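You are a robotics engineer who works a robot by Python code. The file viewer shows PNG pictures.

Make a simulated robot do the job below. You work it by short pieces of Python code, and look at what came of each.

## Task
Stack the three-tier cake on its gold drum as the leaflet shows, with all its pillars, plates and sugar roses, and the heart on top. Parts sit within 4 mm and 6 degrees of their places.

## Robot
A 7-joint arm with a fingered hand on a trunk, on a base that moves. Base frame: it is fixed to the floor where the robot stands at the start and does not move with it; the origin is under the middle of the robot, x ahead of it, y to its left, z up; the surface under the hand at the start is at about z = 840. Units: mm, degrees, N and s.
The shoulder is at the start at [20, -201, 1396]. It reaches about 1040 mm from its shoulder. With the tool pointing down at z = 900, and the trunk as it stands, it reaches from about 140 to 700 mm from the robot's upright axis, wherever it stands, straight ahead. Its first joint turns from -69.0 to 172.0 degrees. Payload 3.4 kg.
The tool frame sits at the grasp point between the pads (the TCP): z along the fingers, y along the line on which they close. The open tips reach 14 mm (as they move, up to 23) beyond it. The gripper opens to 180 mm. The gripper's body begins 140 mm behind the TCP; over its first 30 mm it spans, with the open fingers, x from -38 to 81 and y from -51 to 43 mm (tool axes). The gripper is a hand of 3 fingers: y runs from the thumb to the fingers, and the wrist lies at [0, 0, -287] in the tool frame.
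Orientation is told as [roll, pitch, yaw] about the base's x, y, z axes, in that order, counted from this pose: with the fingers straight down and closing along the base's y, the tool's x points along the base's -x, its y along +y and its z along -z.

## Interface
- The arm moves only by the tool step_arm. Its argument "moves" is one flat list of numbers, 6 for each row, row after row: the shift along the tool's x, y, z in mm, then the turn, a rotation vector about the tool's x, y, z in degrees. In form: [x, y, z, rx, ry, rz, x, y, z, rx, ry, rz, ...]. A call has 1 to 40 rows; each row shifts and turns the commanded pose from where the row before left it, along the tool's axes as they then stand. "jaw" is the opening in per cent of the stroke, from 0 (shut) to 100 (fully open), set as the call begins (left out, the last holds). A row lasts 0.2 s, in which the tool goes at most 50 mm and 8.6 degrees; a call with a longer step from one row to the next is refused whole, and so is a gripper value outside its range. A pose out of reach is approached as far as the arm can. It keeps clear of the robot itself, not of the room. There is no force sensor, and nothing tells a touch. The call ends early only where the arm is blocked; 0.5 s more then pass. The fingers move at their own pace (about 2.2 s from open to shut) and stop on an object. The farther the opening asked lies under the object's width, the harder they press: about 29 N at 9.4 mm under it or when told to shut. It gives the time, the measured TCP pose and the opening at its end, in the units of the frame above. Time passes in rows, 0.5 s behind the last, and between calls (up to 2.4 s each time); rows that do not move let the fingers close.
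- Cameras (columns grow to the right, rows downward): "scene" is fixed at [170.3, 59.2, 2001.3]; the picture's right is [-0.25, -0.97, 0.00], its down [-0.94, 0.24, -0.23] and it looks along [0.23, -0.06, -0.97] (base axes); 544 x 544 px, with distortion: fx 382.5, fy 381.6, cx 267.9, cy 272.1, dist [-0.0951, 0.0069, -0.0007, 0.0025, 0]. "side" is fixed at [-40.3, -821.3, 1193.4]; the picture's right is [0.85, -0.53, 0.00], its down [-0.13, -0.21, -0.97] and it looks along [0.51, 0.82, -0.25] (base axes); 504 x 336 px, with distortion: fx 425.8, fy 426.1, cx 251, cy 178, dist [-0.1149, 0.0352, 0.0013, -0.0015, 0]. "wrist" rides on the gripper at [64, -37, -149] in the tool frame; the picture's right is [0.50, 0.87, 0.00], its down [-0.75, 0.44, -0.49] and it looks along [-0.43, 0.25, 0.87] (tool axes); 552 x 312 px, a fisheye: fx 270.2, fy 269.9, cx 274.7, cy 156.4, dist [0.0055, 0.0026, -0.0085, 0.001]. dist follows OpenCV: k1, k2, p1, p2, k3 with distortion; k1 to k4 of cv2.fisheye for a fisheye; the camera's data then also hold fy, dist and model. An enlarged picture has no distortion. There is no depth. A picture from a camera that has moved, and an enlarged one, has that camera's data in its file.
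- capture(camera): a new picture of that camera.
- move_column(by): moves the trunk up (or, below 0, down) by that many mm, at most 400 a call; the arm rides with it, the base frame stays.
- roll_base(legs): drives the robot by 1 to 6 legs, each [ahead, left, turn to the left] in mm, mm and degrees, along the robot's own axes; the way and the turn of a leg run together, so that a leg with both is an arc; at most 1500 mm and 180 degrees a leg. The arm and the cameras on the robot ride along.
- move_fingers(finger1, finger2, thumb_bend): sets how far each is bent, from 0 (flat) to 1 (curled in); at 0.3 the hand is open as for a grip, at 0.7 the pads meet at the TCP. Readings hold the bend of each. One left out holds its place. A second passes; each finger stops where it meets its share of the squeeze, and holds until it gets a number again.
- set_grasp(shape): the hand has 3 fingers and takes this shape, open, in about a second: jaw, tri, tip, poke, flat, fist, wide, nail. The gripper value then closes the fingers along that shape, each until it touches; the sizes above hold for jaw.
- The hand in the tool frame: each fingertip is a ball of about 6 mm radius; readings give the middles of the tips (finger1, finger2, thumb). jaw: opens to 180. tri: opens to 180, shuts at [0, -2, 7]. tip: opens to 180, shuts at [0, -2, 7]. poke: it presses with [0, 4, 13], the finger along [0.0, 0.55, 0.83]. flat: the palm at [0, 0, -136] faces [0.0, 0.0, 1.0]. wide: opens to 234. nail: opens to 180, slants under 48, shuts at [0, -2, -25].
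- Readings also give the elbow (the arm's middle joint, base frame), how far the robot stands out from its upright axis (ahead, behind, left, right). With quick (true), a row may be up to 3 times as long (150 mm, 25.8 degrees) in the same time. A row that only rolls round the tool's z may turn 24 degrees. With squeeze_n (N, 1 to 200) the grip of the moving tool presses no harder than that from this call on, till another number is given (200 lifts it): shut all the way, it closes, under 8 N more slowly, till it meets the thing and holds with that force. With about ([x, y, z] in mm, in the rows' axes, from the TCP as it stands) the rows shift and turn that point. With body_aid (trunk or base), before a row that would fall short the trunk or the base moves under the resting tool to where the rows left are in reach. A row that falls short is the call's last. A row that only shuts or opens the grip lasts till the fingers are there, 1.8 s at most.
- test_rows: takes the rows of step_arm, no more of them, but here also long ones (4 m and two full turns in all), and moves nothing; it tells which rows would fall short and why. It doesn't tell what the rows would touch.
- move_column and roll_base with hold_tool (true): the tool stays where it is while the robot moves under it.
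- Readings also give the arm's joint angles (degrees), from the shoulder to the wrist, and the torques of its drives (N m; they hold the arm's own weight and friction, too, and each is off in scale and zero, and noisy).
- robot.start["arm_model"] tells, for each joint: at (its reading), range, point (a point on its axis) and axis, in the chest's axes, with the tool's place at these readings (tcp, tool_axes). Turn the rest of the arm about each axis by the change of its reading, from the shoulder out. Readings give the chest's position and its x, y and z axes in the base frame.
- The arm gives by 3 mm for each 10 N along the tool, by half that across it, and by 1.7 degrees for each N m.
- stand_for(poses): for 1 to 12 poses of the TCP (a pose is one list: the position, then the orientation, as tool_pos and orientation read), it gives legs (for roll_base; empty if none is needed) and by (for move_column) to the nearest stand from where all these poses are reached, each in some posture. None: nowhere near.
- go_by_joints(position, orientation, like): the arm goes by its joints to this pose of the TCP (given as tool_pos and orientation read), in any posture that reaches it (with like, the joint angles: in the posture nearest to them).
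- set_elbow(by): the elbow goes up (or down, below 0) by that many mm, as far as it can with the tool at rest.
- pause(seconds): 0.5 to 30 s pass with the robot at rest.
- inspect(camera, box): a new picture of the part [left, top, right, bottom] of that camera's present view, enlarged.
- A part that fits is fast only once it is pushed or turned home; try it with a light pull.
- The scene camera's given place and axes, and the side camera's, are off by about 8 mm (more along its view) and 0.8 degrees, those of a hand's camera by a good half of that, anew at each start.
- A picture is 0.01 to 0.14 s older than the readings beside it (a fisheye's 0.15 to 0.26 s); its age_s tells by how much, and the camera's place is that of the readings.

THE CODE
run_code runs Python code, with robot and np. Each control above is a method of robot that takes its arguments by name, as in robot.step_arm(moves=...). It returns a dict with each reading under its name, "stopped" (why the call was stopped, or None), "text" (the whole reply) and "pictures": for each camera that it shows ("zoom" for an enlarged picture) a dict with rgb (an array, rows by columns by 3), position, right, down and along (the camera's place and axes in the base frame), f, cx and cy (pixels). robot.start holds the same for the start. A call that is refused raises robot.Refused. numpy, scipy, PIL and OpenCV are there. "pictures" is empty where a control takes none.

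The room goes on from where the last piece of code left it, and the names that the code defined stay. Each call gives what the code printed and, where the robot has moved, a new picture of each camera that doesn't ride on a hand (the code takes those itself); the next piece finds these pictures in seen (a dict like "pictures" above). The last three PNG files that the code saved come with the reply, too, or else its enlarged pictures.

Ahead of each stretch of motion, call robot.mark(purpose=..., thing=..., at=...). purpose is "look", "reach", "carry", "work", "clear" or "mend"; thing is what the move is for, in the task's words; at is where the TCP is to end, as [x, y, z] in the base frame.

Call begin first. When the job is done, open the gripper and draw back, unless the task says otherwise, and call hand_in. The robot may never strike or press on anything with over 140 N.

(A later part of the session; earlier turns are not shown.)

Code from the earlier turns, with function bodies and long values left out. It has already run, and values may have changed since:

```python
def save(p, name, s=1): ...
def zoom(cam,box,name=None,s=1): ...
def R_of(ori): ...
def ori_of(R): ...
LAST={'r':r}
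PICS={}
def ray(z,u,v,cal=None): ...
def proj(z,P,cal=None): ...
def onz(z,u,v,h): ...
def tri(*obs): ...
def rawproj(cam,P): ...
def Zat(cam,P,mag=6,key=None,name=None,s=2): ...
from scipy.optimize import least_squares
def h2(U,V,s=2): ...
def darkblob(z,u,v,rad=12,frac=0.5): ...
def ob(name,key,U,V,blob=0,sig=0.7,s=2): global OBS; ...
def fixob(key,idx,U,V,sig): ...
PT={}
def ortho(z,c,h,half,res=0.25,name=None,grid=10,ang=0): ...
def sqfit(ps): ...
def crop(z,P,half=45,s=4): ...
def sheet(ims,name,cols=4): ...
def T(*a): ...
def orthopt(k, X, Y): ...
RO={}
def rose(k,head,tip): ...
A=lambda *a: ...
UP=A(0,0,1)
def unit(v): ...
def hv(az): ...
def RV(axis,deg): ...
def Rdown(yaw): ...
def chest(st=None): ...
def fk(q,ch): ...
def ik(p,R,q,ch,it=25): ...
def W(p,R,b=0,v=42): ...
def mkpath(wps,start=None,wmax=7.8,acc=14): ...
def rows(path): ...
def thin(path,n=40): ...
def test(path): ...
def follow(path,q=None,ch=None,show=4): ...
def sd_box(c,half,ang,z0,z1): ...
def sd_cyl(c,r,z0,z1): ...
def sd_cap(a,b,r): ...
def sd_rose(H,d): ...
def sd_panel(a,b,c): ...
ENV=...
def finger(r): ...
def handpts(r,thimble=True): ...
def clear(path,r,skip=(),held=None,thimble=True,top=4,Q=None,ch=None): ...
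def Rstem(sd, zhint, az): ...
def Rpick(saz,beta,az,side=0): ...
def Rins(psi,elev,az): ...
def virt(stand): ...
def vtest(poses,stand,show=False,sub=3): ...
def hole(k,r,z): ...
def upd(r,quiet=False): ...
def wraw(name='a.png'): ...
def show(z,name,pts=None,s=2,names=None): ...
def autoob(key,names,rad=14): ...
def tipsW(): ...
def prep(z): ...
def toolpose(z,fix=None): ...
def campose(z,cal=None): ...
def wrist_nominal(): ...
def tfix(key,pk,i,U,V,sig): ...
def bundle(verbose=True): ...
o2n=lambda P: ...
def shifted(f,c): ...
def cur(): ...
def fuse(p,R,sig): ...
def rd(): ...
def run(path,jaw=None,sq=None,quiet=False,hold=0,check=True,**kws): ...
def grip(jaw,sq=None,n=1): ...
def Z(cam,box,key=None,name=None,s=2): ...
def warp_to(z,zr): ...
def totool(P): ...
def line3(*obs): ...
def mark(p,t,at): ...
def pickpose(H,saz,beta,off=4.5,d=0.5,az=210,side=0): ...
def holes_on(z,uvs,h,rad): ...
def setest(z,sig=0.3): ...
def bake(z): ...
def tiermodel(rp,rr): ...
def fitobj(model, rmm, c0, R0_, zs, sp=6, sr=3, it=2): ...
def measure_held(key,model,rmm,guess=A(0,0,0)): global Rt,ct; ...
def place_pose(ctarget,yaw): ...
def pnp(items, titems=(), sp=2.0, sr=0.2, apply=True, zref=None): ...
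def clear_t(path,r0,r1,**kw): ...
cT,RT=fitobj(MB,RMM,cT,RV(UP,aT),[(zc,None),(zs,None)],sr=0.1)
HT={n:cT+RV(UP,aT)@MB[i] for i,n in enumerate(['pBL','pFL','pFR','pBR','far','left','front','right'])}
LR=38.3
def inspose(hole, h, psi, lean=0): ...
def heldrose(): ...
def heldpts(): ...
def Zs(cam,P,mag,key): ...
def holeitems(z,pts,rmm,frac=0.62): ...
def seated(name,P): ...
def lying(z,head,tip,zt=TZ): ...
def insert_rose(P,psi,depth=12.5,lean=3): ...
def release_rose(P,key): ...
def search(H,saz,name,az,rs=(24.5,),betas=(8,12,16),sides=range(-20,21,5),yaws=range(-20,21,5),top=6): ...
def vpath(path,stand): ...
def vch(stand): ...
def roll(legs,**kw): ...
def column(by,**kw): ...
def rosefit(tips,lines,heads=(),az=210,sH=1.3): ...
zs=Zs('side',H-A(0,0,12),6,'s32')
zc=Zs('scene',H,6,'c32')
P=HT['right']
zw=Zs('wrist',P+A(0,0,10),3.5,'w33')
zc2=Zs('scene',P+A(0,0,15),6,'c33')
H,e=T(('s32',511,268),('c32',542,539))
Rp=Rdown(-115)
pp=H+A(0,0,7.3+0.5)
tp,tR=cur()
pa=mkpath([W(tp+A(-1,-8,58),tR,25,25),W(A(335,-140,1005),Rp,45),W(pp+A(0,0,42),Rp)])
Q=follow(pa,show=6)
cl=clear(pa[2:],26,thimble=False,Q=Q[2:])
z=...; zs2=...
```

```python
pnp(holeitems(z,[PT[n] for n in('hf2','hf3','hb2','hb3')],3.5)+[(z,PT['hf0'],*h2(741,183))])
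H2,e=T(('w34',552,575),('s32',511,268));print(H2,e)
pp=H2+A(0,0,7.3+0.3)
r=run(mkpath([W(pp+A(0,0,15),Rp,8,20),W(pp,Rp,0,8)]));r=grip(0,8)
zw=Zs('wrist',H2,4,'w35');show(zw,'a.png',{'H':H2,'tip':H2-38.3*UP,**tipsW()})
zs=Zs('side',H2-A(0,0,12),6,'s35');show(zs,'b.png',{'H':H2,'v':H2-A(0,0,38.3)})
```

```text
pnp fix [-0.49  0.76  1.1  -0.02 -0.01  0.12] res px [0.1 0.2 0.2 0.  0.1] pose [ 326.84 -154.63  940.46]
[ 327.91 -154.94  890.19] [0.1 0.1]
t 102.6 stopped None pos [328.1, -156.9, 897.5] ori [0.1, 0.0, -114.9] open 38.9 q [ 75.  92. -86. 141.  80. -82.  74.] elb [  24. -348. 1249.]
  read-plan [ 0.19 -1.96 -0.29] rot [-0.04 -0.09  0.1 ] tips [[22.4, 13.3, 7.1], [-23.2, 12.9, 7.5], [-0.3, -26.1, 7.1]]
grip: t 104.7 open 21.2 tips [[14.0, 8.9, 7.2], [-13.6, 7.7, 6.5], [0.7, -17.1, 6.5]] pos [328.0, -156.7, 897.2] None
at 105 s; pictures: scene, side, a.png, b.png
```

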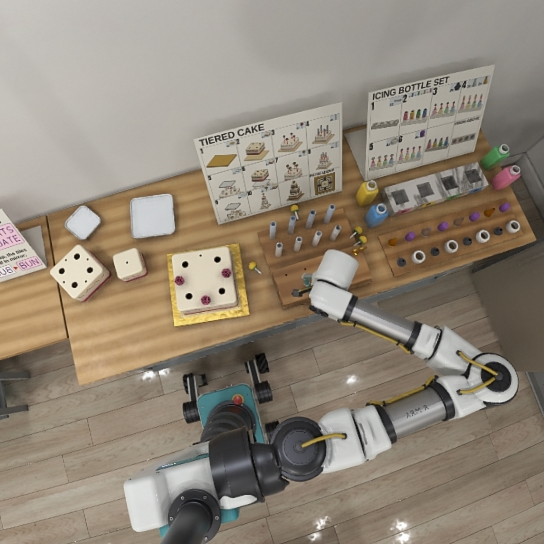

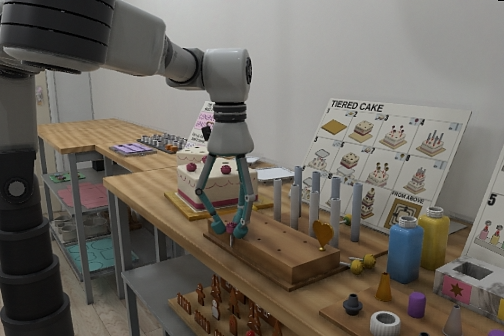

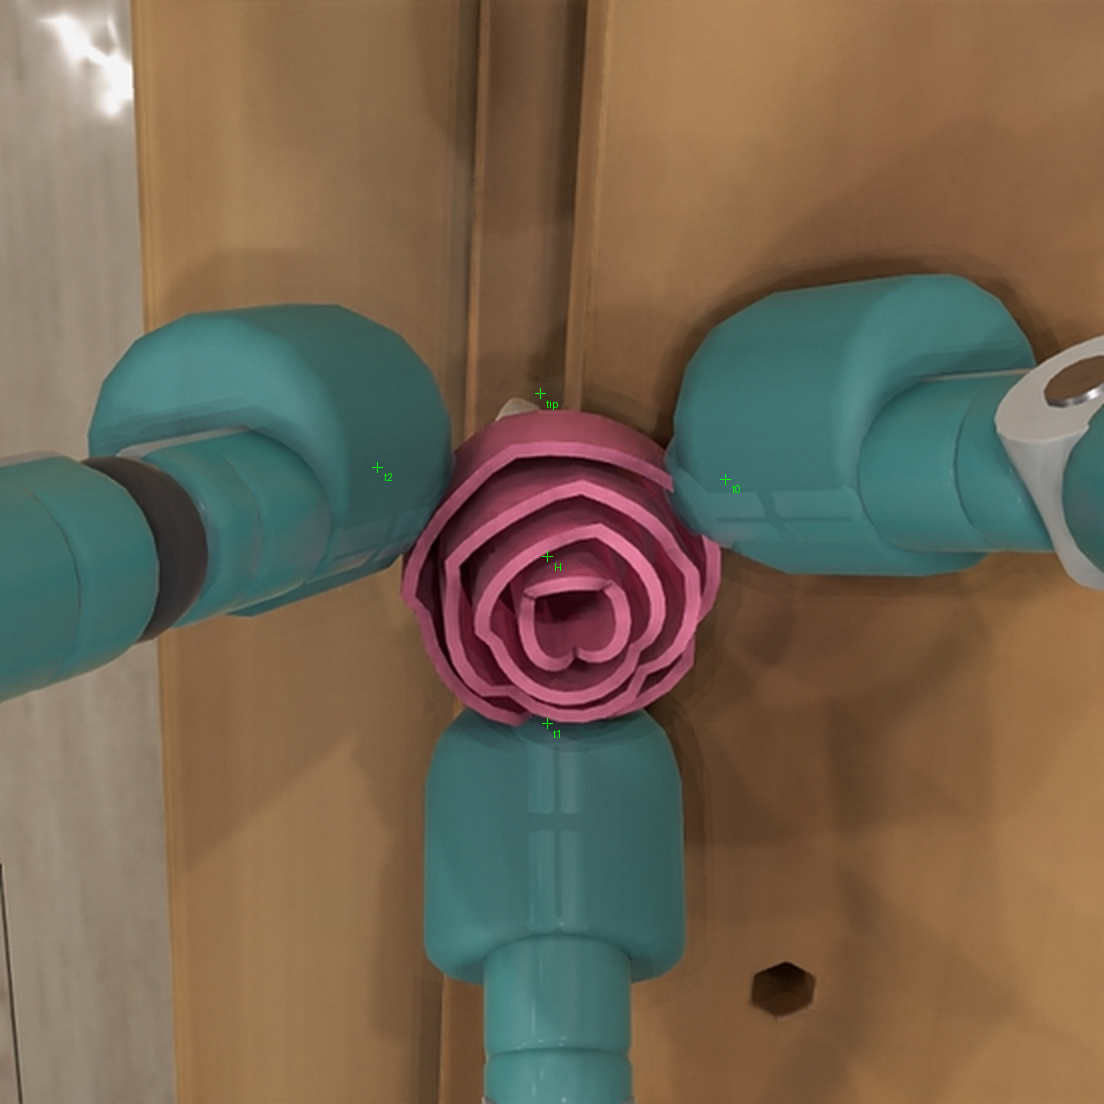

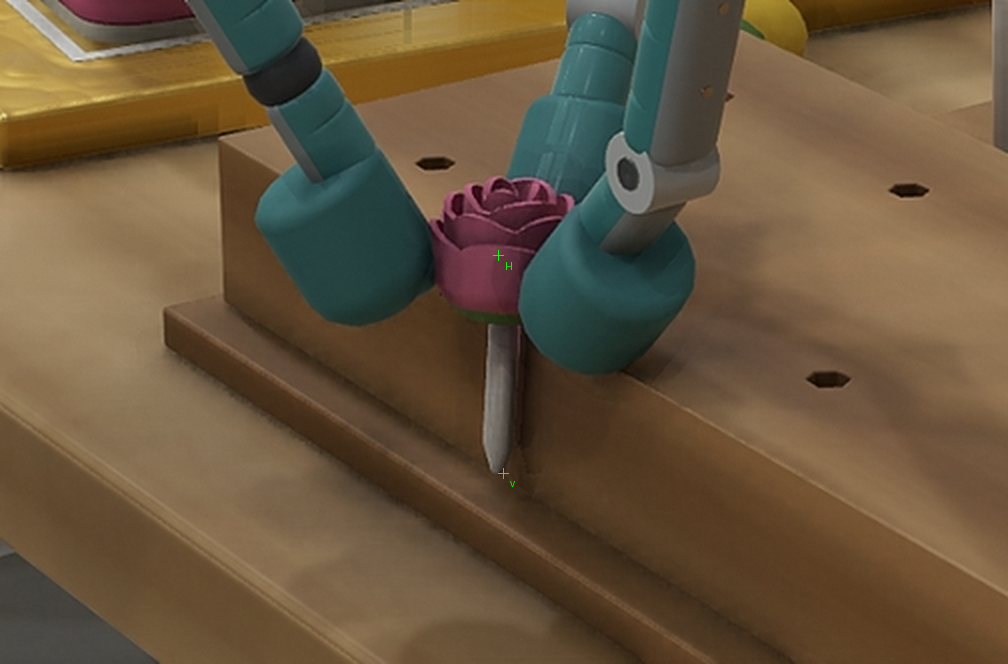

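```python
def axisfit(pts,lines,H0,sH=2.0,d0=UP,L=None):
    # pts: (picture,U,V,distance along the axis from H,sigma px); lines: (picture,U,V,sigma). Tool frame.
    L=L or LR;e1=unit(np.cross(d0,A(0.3,0.9,0.1)));e2=np.cross(d0,e1)
    def W_(z,P):
        tp,tR=toolpose(z) if z['cam']=='wrist' else z['pose'];return tp+tR@P
    def res(x):
        H=x[:3];d=unit(d0+e1*x[3]+e2*x[4]);o=[]
        for z,U,V,s_,sg in pts: o+=list((proj(z,W_(z,H+s_*d))-h2(U,V))/sg)
        for z,U,V,sg in lines:
            a=proj(z,W_(z,H));b=proj(z,W_(z,H+L*d));t=unit(b-a);q=np.array(h2(U,V))-a;o.append((q[0]*t[1]-q[1]*t[0])/sg)
        return np.r_[o,(H-H0)/sH]
    s=least_squares(res,np.r_[H0,0,0]);x=s.x;d=unit(d0+e1*x[3]+e2*x[4])
    print('H',x[:3],'d',d*100,'end',x[:3]+L*d,'res',np.round(s.fun,1));return x[:3],d
Ht,dt=axisfit([(zw,516,405,LR,2),(zw,562,567,0,3),(zw,577,620,-11,4),(zs,497,471,LR,1.2),(zs,505,252,0,3)],[(zs,504,330,1)],A(0,0,7))
def vpose(hole,h,yaw,L=None):
    L=L or LR;R0_=Rdown(yaw);a=R0_@dt;ax=np.cross(a,-UP);R=(RV(ax,np.degrees(np.arcsin(np.linalg.norm(ax)))) if np.linalg.norm(ax)>1e-6 else np.eye(3))@R0_
    return hole+UP*h-R@(Ht+L*dt),R
ENV.pop('P3');tp,tR=cur();hn='far';yawI=-65
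pi_,Ri=vpose(HT[hn],8,yawI)
pa=mkpath([W(tp+A(-2,0,45),tR,20,20),W(A(360,-80,1025),Rdown(-100),50),W(pi_+A(-10,-15,40),Ri,30),W(pi_,Ri,0,20)]);Q=follow(pa,show=5)
cl=clear(pa[3:],17,held=heldrose(),thimble=False,Q=Q[3:],top=6);print(len(pa),cl)
if cl[0][0]>4:
    mark('carry','pink sugar rose',vpose(HT[hn],-26,yawI)[0]);r=run(pa)
    zw=Zs('wrist',HT[hn]+A(0,0,10),2.2,'w36');show(zw,'a.png',{**heldpts(),**HT})
    zs2=Zs('side',HT[hn]+A(0,0,15),6,'s36');show(zs2,'b.png',{**heldpts(),**HT})
    zw2=Zs('wrist',HT[hn]+A(0,0,20),5,'w36b');show(zw2,'c.png',{**heldpts(),**HT})
```

```text
H [0.53 0.91 6.37] d [-5.59 -7.06 99.59] end [-1.61 -1.79 44.51] res [ 0.8  0.3  0.1 -0.1  0.2  0.5 -0.4  0.6  0.3 -0.4  0.7  0.3  0.5 -0.3]
0 [ 328. -155.  898.] [ 75.  93. -86. 140.  80. -81.  73.] elb [  21. -349. 1248.] 
5 [ 358.  -87. 1011.] [ 86.  82. -74. 141.  97. -97.  71.] elb [  93. -340. 1250.] 
10 [ 474.   78. 1025.] [ 90.  52. -78. 125.  95. -96.  57.] elb [ 269. -247. 1250.] 
14 [521. 145. 985.] [ 90.  41. -84. 115.  89. -90.  49.] elb [ 318. -192. 1240.] 
15 [(7.5, 'big', 'held', 11), (32.0, 'rR', 'held', 7), (32.6, 'block', 'held', 0), (65.3, 'tray', 'held', 0), (71.4, 'rL', 'f0_0', 11), (72.3, 'table', 'held', 0)]
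t 108.0 stopped None pos [523.6, 143.3, 984.5] ori [4.1, 3.2, -64.7] open 21.9 q [ 86.  40. -79. 116.  88. -94.  50.] elb [ 321. -187. 1221.]
  read-plan [ 2.46 -1.44 -0.04] rot [ 0.02 -0.04  0.18] tips [[14.0, 8.9, 7.2], [-13.6, 7.7, 6.5], [0.7, -17.1, 6.5]]
at 108 s; pictures: scene, side, a.png, b.png, c.png
```

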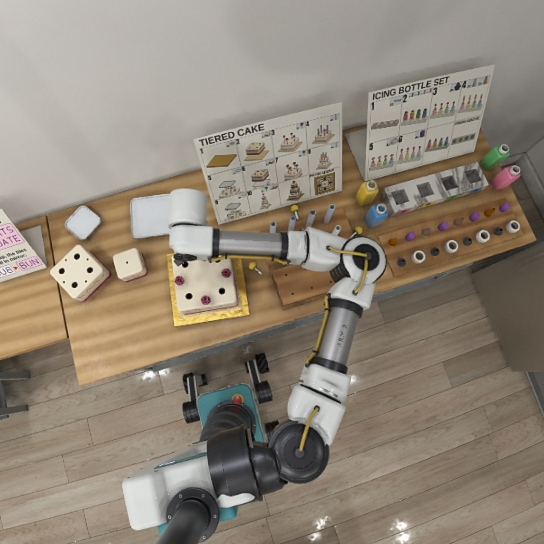

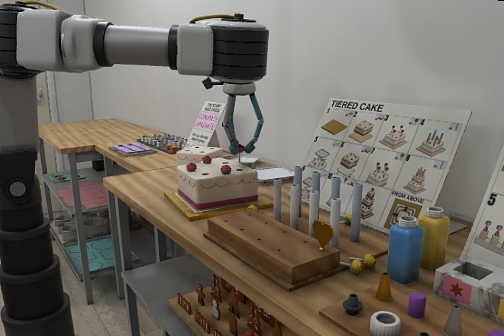

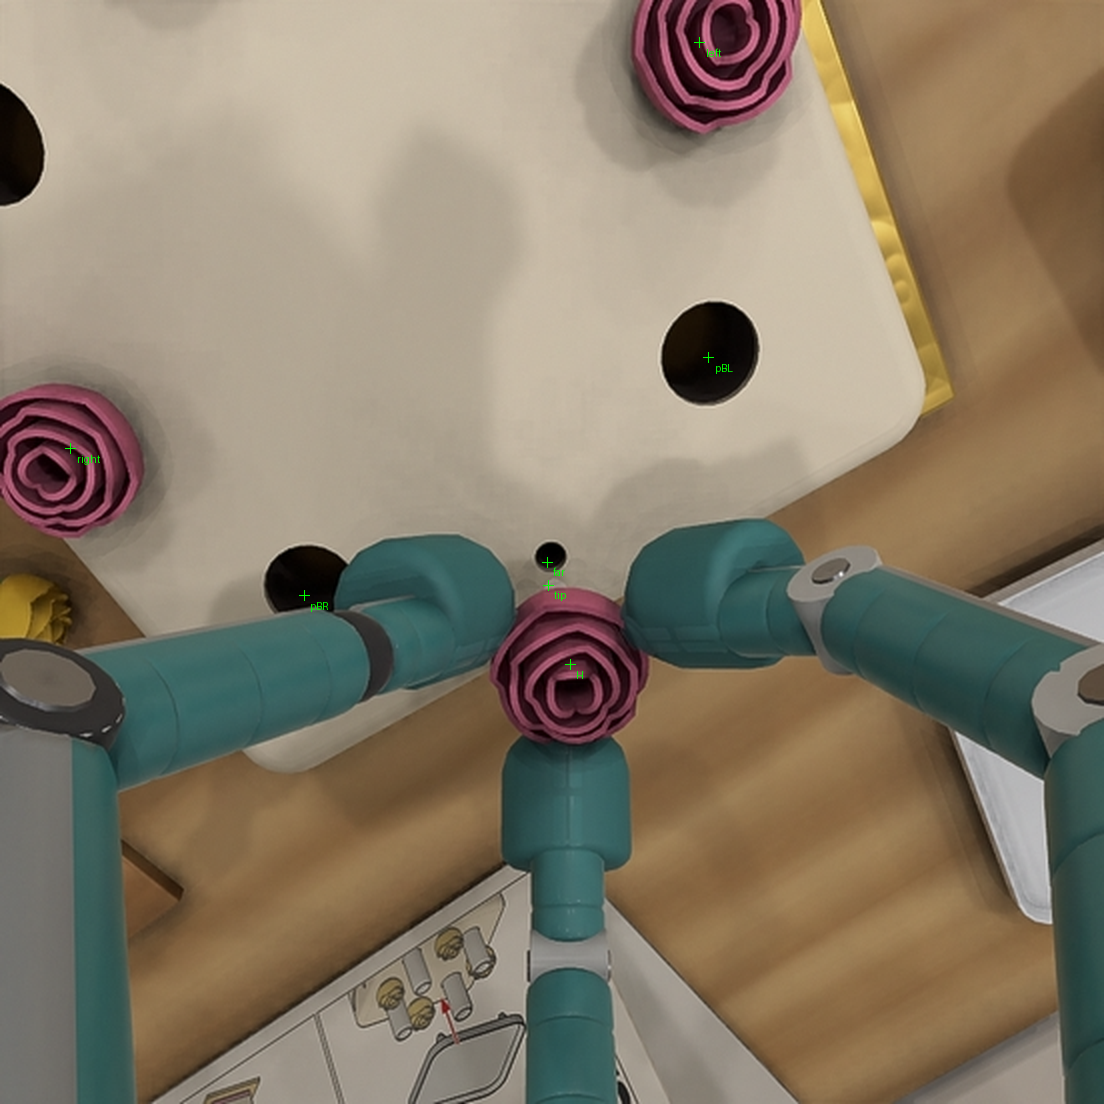

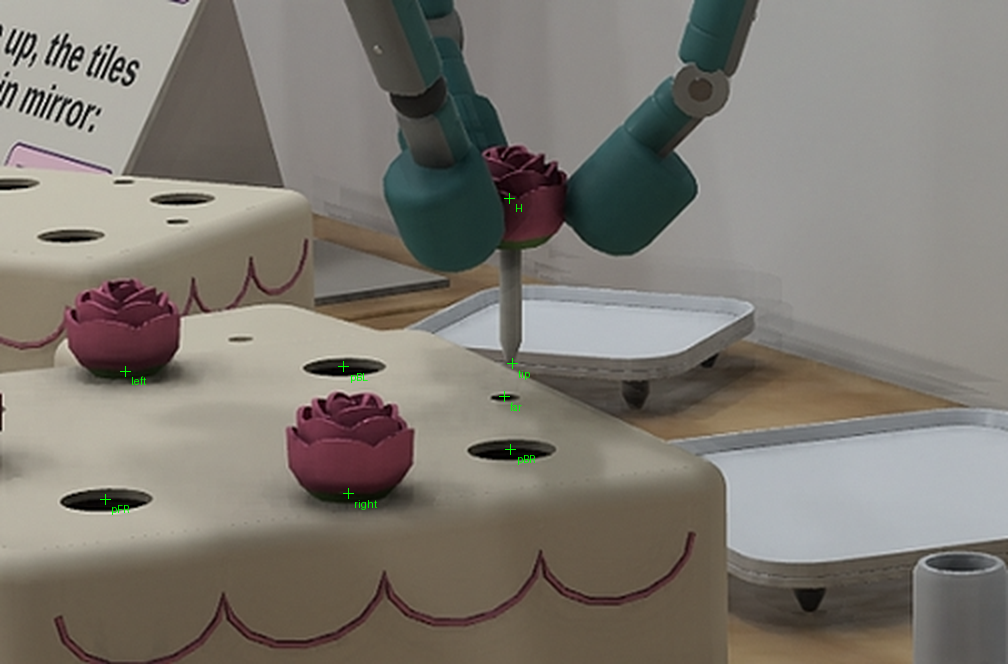

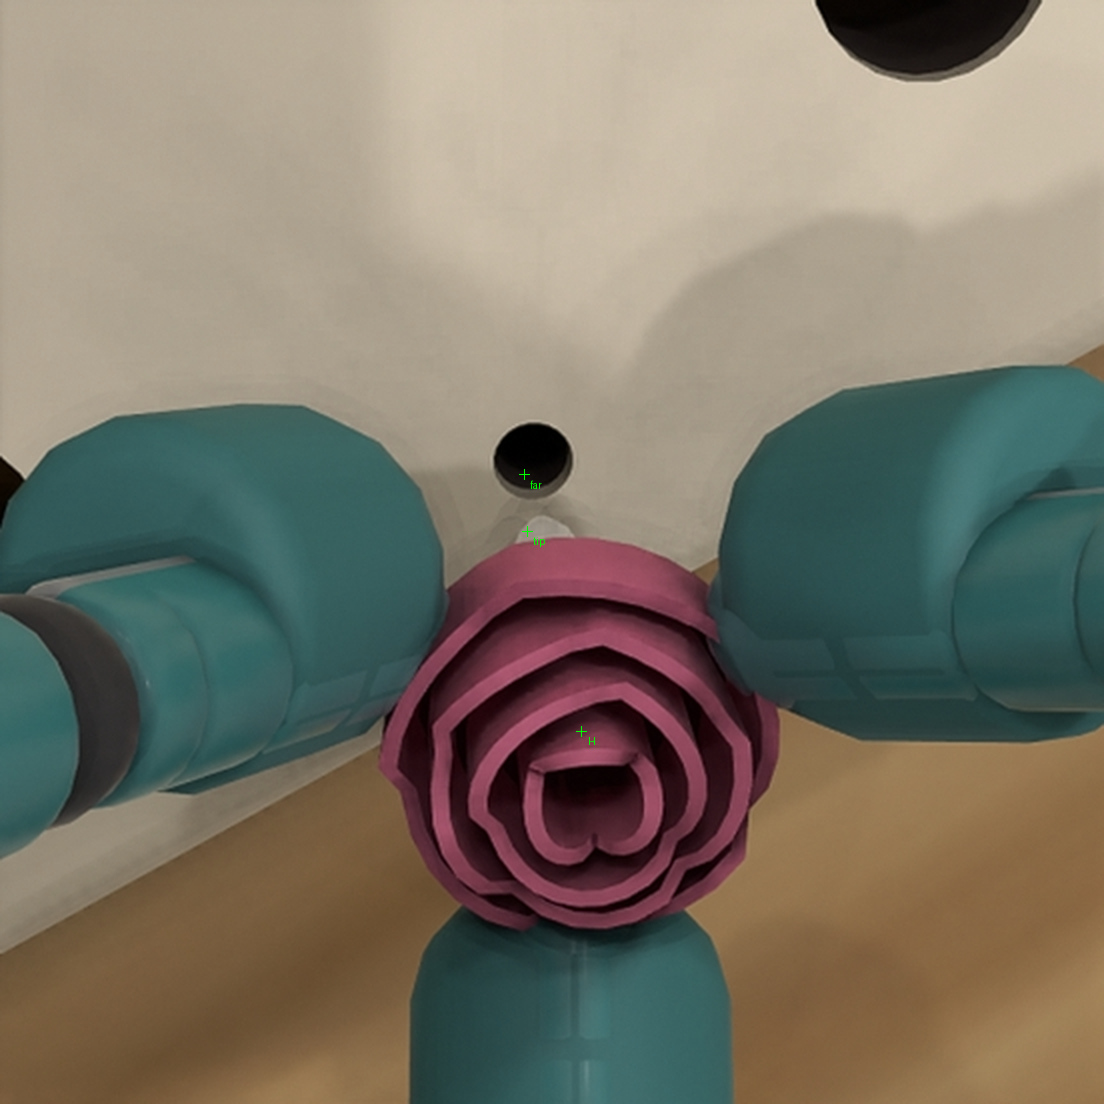

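```python
zw3=Zs('wrist',HT['pFR']*.5+HT['pFL']*.5,2,'w36c')
it=holeitems(zw2,[HT['far']],3.5)+holeitems(zw,[HT['pBL']],9.75)+holeitems(zw3,[HT['pFR']],9.75)
pnp(it);zs2['pose']=cur()
Ht,dt=axisfit([(zw2,543,525,LR,2),(zw2,581,733,0,3),(zw2,594,803,-11,4),(zs2,512,361,LR,1.0)],[(zs2,510,255,1)],Ht,sH=1.0)
print('tip - hole',heldpts()['tip']-HT[hn],'stem dir',cur()[1]@dt)
p1,R1=vpose(HT[hn],2.5,yawI);p2,R2=vpose(HT[hn],-25,yawI);print(clear([(p2,R2)],17,thimble=False),clear([(p2,R2)],26,thimble=False))
r=run(mkpath([W(p1,R1,1,4),W(p2,R2,0,7)]),check=False)
zs2=Zs('side',HT[hn]+A(0,0,15),6,'s37');show(zs2,'b.png',{**heldpts(),**HT})
zw2=Zs('wrist',HT[hn]+A(0,0,10),4,'w37');show(zw2,'a.png',{**heldpts(),**HT})
```

```text
pnp fix [-0.23 -1.    2.86  0.01  0.07  0.02] res px [0.2 0.4 0.3] pose [522.2  142.15 987.32]
H [0.09 1.11 7.9 ] d [-2.49 -5.12 99.84] end [-0.86 -0.85 46.14] res [-0.4 -0.8 -0.1 -0.9  0.  -0.2  0.5 -1.7 -1.4 -0.4  0.2  1.5]
tip - hole [ 1.64 -1.37  9.27] stem dir [ 0.    0.04 -1.  ]
[(6.6, 'big', 'f2_0', 0), (38.0, 'rR', 'f2_1', 0), (56.4, 'rL', 'f0_1', 0), (81.3, 'rF', 'f2_1', 0)] [(6.0, 'big', 'f2_0', 0), (33.0, 'rR', 'f2_1', 0), (54.7, 'rL', 'f0_0', 0), (76.8, 'rF', 'f2_1', 0)]
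t 110.0 stopped None pos [521.8, 145.3, 950.1] ori [2.9, 1.3, -65.4] open 21.7 q [ 84.  39. -82. 115.  84. -93.  51.] elb [ 325. -180. 1205.]
  read-plan [ 1.05  0.09 -3.02] rot [-0.13 -0.02 -0.44] tips [[15.2, 7.8, 7.0], [-13.6, 7.7, 6.5], [0.7, -17.1, 6.5]]
at 110 s; pictures: scene, side, b.png, a.png
```

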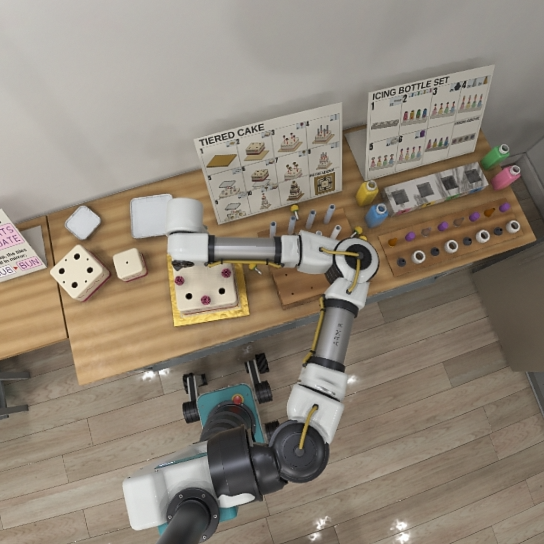

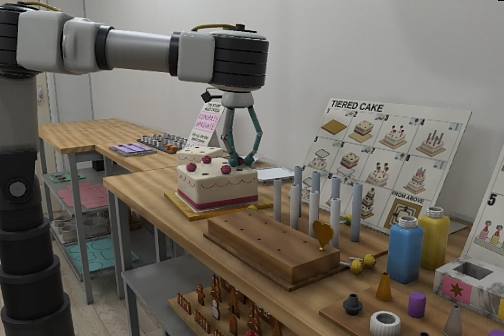

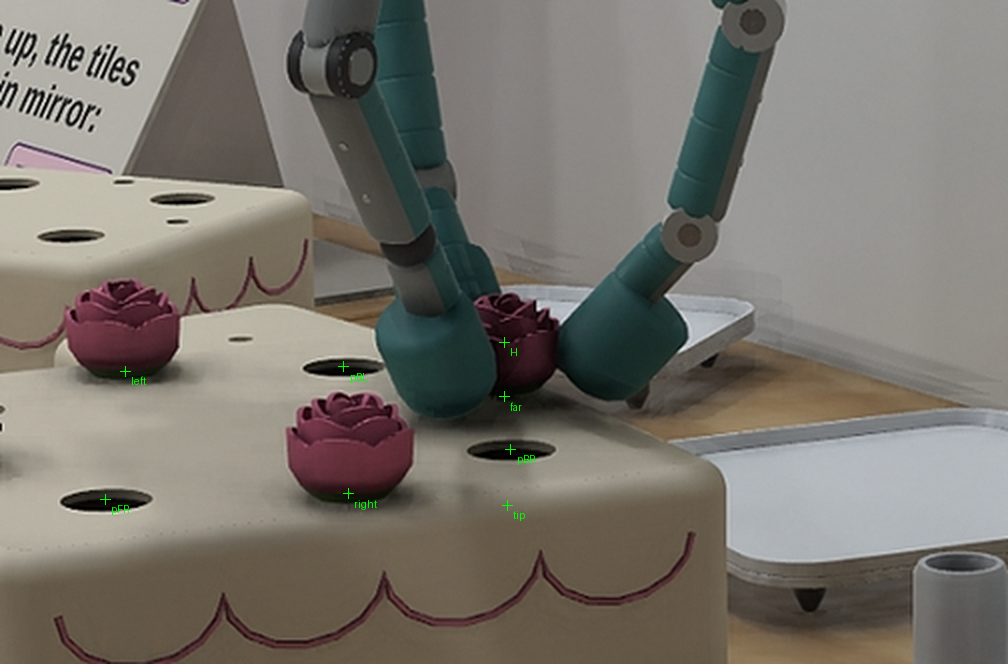

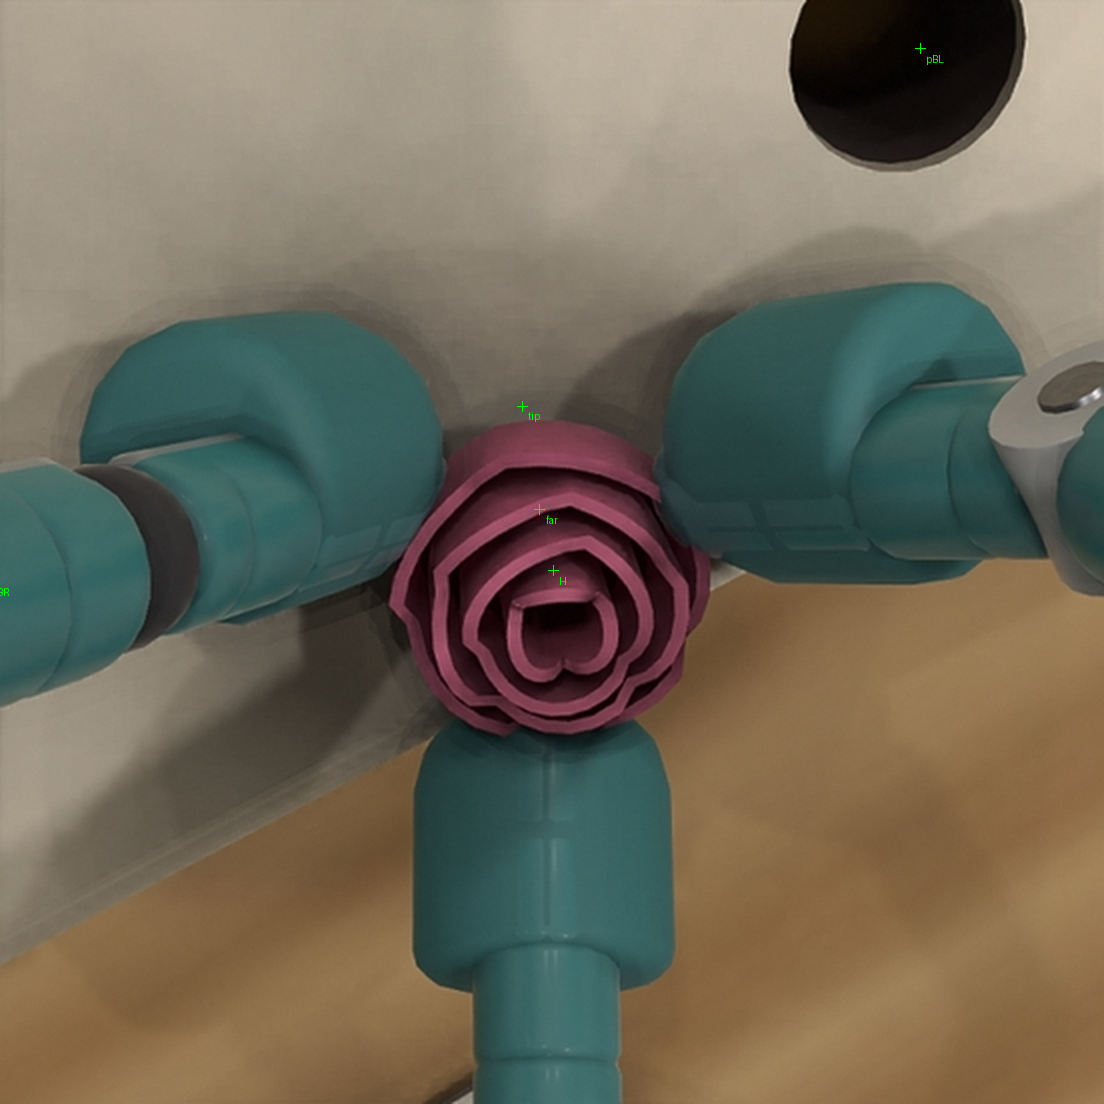

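```python
tp,tR=cur();mark('clear','pink sugar rose',tp+A(0,0,45))
grip(38/2.34);seated('rB',HT['far'])
PYAW=-62
def pillar_grasp(n,depth=12): return PT[n]+A(0,0,7.3-depth),Rdown(PYAW)
pp,Rp=pillar_grasp('B0')
pa=mkpath([W(tp+A(0,0,52),tR,28,25),W(pp+A(0,0,42),Rp)]);Q=follow(pa,show=0);print(clear(pa[2:],25,thimble=False,Q=Q[2:]),clear([(pp,Rp)],25,thimble=False))
mark('reach','tall pillar',pp)
r=run(pa)
z=Zs('wrist',PT['B0']-A(0,0,40),1.8,'w38');show(z,'a.png',PT)
zs2=Zs('side',cT+A(0,0,10),6,'s38');show(zs2,'b.png',{k:HT[k]+A(0,0,10.5) for k in('left','front','right','far')})
zs3=Zs('side',PT['B0']-A(0,0,20),4,'s38b');show(zs3,'c.png',{**PT,**tipsW()})
```

```text
grip: t 111.1 open 36.4 tips [[21.7, 11.7, 6.9], [-21.3, 12.2, 8.4], [-0.3, -25.0, 7.8]] pos [521.0, 146.2, 949.3] None
[(25.5, 'B0', 'f1_0', 6), (27.0, 'rB', 'f2_0', 0), (42.4, 'big', 'f2_0', 0), (44.8, 'B1', 'f1_0', 7)] [(9.8, 'B0', 'f0_0', 0), (23.5, 'W0', 'f2_0', 0), (34.3, 'B1', 'f1_0', 0), (41.2, 'W1', 'f2_0', 0)]
t 113.6 stopped None pos [547.4, -79.8, 1003.9] ori [0.1, 0.0, -61.7] open 36.5 q [ 87.  58. -77. 107.  90. -99.  21.] elb [ 238. -272. 1240.]
  read-plan [-0.12 -1.19 -1.26] rot [ 0.05 -0.09  0.3 ] tips [[21.7, 11.7, 6.9], [-21.3, 12.2, 8.4], [-0.3, -25.0, 7.8]]
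at 114 s; pictures: scene, side, a.png, b.png, c.png
```

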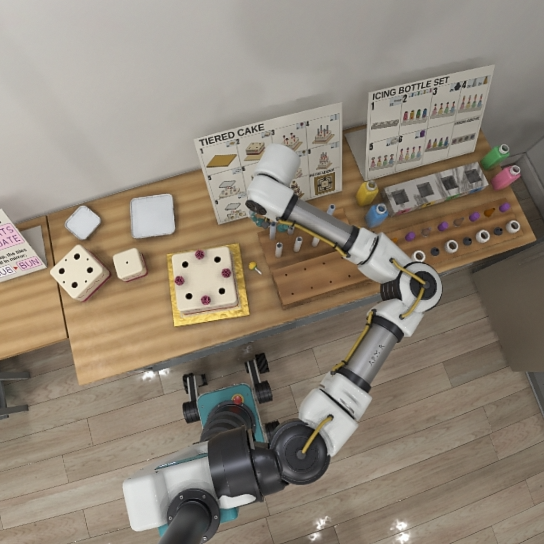

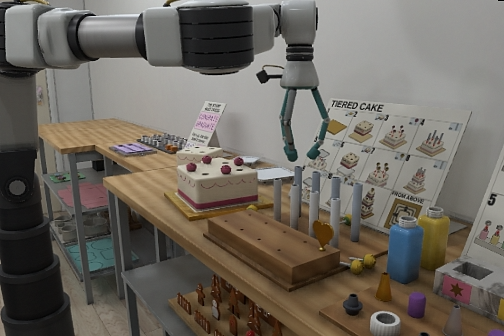

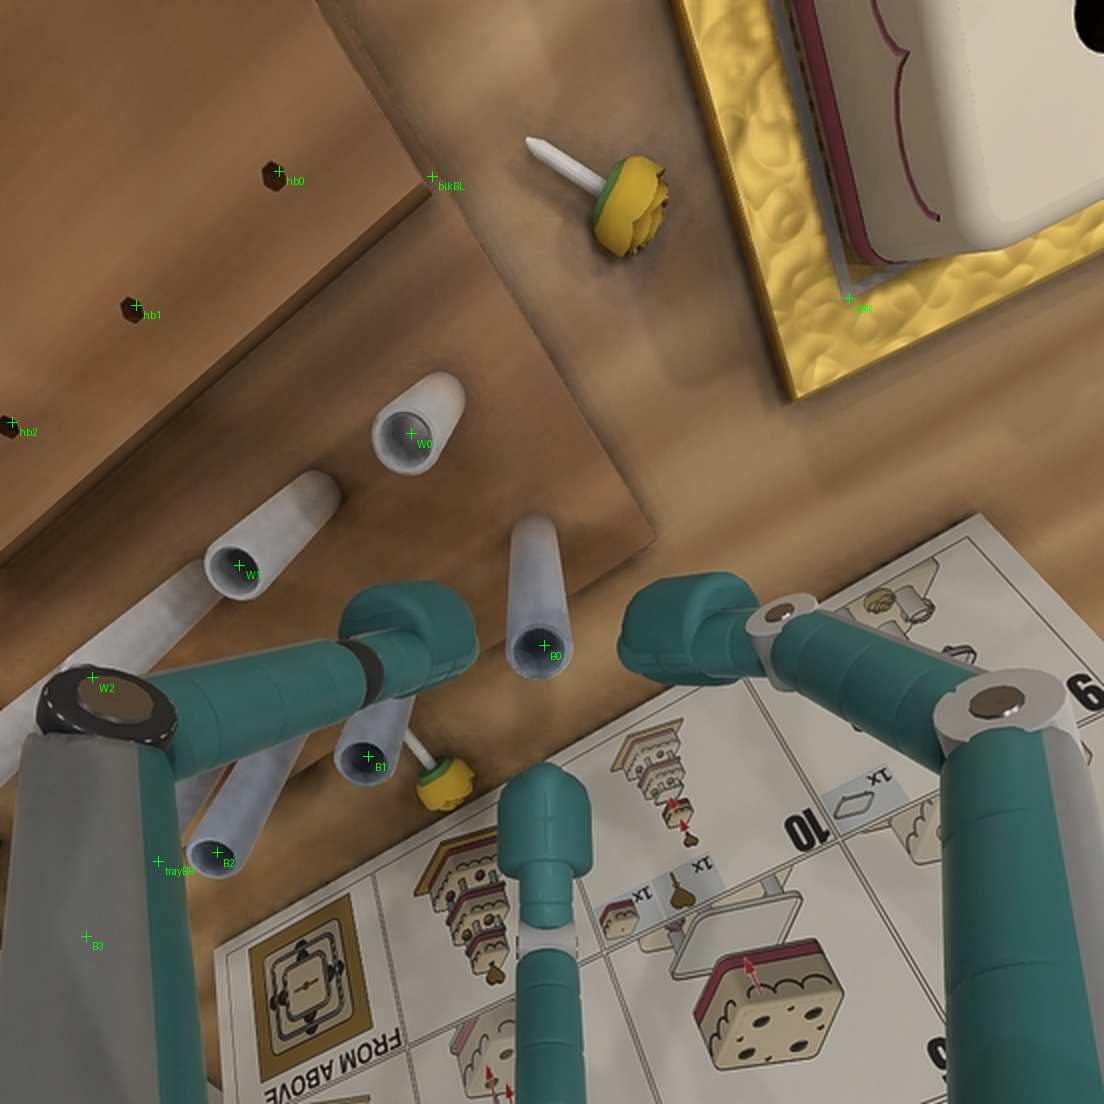

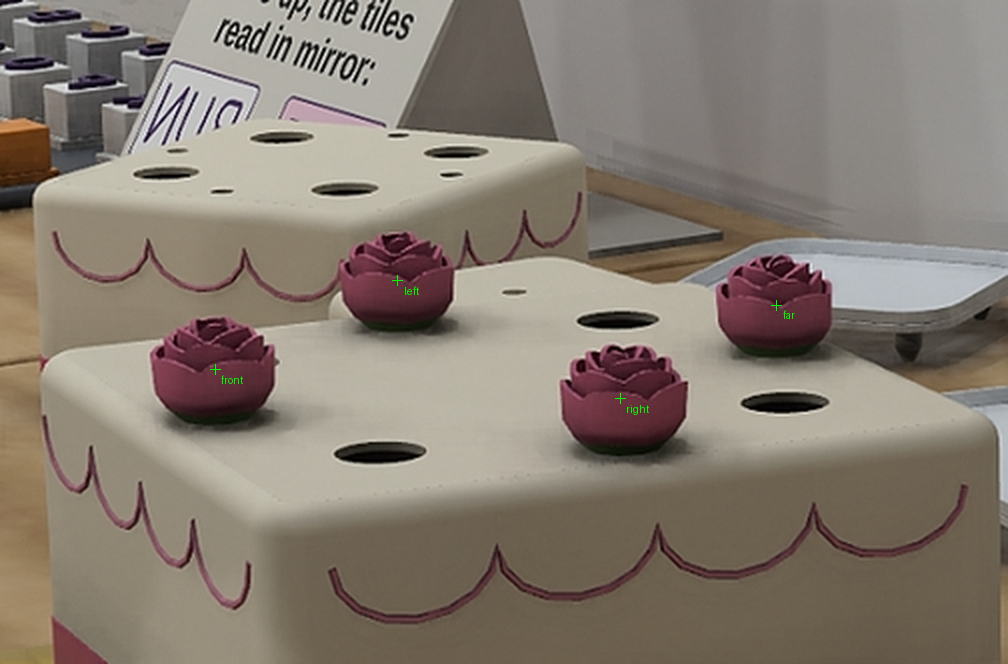

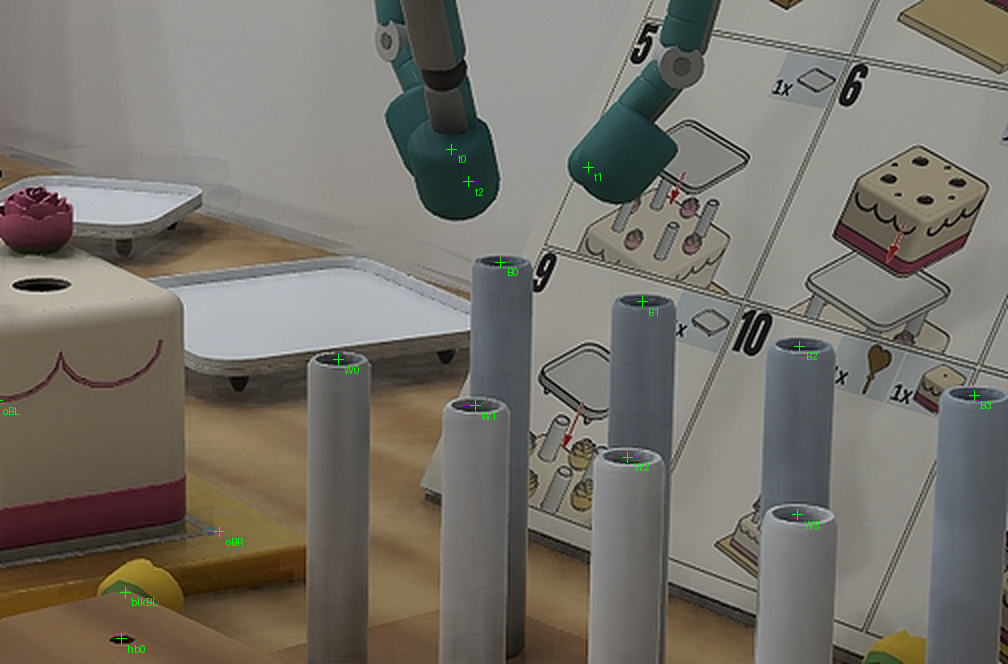

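```python
import inspect as _i
names=['unit','hv','RV','Rdown','R_of','ori_of','cur','upd','mark','W','mkpath','rows','test','follow','run','grip','roll','column','virt','vtest','vpath','vch','clear','clear_t','sd_box','sd_cyl','sd_cap','sd_rose','seated','search','Z','Zat','Zs','show','wraw','sheet','ortho','proj','onz','tri','T','darkblob','holeitems','pnp','toolpose','setest','totool','tipsW','sqfit','tiermodel','fitobj','measure_held','place_pose','lying','pickpose','rosefit','axisfit','inspose','vpose','heldrose','heldpts','insert_rose','release_rose','pillar_grasp','h2']
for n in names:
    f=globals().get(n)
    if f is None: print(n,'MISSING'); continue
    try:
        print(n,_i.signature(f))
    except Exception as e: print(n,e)
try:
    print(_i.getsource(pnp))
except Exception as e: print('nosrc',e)
print(list(ENV.keys()))
print({k:np.round(v,1).tolist() for k,v in PT.items()})
print(cur())
```

```text
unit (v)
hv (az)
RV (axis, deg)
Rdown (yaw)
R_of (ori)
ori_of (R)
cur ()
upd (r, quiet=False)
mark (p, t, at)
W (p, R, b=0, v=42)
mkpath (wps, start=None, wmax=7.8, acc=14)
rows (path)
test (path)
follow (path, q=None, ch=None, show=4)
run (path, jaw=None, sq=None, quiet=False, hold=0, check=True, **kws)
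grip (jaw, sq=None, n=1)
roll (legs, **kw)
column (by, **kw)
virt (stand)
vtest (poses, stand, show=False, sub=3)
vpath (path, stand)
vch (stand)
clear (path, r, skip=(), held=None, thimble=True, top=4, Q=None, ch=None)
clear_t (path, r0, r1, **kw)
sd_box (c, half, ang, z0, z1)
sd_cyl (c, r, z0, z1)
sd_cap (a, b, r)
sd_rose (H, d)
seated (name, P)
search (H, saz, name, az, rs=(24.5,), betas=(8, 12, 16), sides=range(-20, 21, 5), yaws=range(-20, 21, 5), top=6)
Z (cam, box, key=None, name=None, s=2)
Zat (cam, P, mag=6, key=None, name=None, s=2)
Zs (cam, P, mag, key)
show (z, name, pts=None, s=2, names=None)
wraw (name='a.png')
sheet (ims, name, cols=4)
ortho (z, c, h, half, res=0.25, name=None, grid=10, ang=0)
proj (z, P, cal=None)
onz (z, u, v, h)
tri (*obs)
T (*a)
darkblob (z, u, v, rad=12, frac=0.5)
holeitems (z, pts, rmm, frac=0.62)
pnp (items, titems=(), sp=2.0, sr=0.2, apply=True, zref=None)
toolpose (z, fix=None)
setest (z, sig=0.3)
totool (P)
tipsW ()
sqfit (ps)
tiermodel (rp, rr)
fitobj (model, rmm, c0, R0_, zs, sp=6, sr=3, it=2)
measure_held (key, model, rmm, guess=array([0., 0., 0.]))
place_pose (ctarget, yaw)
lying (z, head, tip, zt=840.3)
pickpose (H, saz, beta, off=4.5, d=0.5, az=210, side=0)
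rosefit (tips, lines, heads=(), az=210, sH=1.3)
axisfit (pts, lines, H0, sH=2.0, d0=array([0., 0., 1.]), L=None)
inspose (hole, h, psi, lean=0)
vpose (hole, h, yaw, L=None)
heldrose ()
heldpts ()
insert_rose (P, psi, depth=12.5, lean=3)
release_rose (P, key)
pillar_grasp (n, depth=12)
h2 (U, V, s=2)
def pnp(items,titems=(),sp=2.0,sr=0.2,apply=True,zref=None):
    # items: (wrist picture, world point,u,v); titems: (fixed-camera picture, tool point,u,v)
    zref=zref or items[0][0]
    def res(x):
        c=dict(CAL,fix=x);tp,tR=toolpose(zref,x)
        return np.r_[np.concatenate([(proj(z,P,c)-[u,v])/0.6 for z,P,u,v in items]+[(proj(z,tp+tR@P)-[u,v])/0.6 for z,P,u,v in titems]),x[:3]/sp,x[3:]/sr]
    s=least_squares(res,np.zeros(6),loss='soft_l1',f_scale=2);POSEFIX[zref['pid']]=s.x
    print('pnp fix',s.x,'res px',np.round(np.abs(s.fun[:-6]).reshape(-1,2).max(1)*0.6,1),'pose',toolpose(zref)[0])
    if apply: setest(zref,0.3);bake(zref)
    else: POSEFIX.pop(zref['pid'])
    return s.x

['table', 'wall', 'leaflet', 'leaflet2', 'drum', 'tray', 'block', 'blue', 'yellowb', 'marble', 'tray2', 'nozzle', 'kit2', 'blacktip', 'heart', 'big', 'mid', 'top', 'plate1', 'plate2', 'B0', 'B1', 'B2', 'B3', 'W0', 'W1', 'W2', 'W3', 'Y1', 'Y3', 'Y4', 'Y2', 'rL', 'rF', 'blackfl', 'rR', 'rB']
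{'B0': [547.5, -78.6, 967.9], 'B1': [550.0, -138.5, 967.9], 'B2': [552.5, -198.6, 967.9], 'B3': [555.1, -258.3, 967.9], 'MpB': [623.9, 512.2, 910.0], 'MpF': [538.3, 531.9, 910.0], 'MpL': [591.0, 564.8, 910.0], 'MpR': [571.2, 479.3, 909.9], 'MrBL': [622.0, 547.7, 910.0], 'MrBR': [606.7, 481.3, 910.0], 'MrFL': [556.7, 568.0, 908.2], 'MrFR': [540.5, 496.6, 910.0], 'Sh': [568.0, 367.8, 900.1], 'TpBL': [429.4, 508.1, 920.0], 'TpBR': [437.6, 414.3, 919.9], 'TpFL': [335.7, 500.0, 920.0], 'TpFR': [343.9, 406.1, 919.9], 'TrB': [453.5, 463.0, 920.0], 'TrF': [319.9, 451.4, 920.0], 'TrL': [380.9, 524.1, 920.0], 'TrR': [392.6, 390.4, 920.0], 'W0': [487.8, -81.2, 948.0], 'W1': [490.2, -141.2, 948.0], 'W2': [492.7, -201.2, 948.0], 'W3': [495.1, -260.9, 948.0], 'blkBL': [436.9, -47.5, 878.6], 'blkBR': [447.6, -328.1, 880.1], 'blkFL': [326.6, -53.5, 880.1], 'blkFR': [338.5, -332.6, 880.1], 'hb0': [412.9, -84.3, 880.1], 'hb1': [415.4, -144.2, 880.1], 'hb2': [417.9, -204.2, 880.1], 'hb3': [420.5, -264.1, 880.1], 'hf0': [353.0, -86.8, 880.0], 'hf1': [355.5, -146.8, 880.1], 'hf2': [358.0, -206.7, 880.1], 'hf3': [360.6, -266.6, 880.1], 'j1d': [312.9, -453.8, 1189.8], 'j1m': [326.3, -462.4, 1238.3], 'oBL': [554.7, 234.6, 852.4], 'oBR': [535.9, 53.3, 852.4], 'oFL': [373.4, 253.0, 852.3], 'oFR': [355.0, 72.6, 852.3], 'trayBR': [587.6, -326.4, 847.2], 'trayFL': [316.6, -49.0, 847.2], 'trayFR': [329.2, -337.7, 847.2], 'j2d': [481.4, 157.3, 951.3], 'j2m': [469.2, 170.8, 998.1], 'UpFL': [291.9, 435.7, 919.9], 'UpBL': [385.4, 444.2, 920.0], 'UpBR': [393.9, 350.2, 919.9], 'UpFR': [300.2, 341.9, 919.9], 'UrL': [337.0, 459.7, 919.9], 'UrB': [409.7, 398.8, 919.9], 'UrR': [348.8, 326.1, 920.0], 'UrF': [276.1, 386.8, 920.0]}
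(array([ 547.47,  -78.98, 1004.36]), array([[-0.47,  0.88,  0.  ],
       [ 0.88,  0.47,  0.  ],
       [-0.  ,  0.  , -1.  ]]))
at 114 s; pictures: none, as the robot has not moved
```

```python
z=PICS['w38']
show(z,'a.png',{k:PT[k] for k in ['B0','B1','B2','B3','W0','W1','W2','hb0','hb1','hb2','hf0']})
print(z['rgb'].shape, z['f'])
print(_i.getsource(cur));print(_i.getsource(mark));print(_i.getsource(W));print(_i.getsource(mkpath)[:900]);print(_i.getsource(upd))
print(LAST['r']['text'])
```

```text
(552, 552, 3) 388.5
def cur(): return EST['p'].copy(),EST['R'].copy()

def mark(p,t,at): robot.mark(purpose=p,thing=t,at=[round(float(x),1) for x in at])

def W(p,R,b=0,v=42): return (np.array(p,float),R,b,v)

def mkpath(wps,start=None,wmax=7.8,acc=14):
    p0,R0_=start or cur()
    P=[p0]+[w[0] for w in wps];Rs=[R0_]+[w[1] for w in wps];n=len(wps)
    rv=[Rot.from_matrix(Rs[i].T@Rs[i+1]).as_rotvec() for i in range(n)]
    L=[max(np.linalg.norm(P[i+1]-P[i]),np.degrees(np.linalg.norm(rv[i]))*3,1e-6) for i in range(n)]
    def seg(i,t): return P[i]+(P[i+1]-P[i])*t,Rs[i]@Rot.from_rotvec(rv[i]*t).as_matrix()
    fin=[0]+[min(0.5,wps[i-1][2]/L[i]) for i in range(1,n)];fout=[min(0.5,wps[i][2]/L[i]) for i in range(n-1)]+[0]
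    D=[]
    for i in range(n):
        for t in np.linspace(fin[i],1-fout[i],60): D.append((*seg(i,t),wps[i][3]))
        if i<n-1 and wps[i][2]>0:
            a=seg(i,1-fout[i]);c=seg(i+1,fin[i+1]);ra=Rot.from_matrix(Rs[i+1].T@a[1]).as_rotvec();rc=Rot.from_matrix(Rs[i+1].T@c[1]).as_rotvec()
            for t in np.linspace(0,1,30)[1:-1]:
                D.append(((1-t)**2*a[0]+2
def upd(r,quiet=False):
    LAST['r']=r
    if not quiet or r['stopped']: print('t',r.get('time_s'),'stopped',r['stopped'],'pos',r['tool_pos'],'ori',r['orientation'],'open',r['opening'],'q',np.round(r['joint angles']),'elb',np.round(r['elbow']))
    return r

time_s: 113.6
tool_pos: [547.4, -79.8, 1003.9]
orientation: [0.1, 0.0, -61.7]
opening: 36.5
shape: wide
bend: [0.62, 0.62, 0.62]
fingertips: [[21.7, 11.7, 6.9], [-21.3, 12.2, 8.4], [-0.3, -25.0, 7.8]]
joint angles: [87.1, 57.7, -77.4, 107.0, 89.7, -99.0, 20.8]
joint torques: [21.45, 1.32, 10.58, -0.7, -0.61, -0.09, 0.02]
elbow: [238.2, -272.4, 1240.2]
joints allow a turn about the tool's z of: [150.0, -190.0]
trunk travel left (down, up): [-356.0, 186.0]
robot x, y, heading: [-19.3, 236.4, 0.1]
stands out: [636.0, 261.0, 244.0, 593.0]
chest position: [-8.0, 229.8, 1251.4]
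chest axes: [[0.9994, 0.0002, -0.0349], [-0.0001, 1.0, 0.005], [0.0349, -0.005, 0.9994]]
at 114 s; pictures: a.png
```

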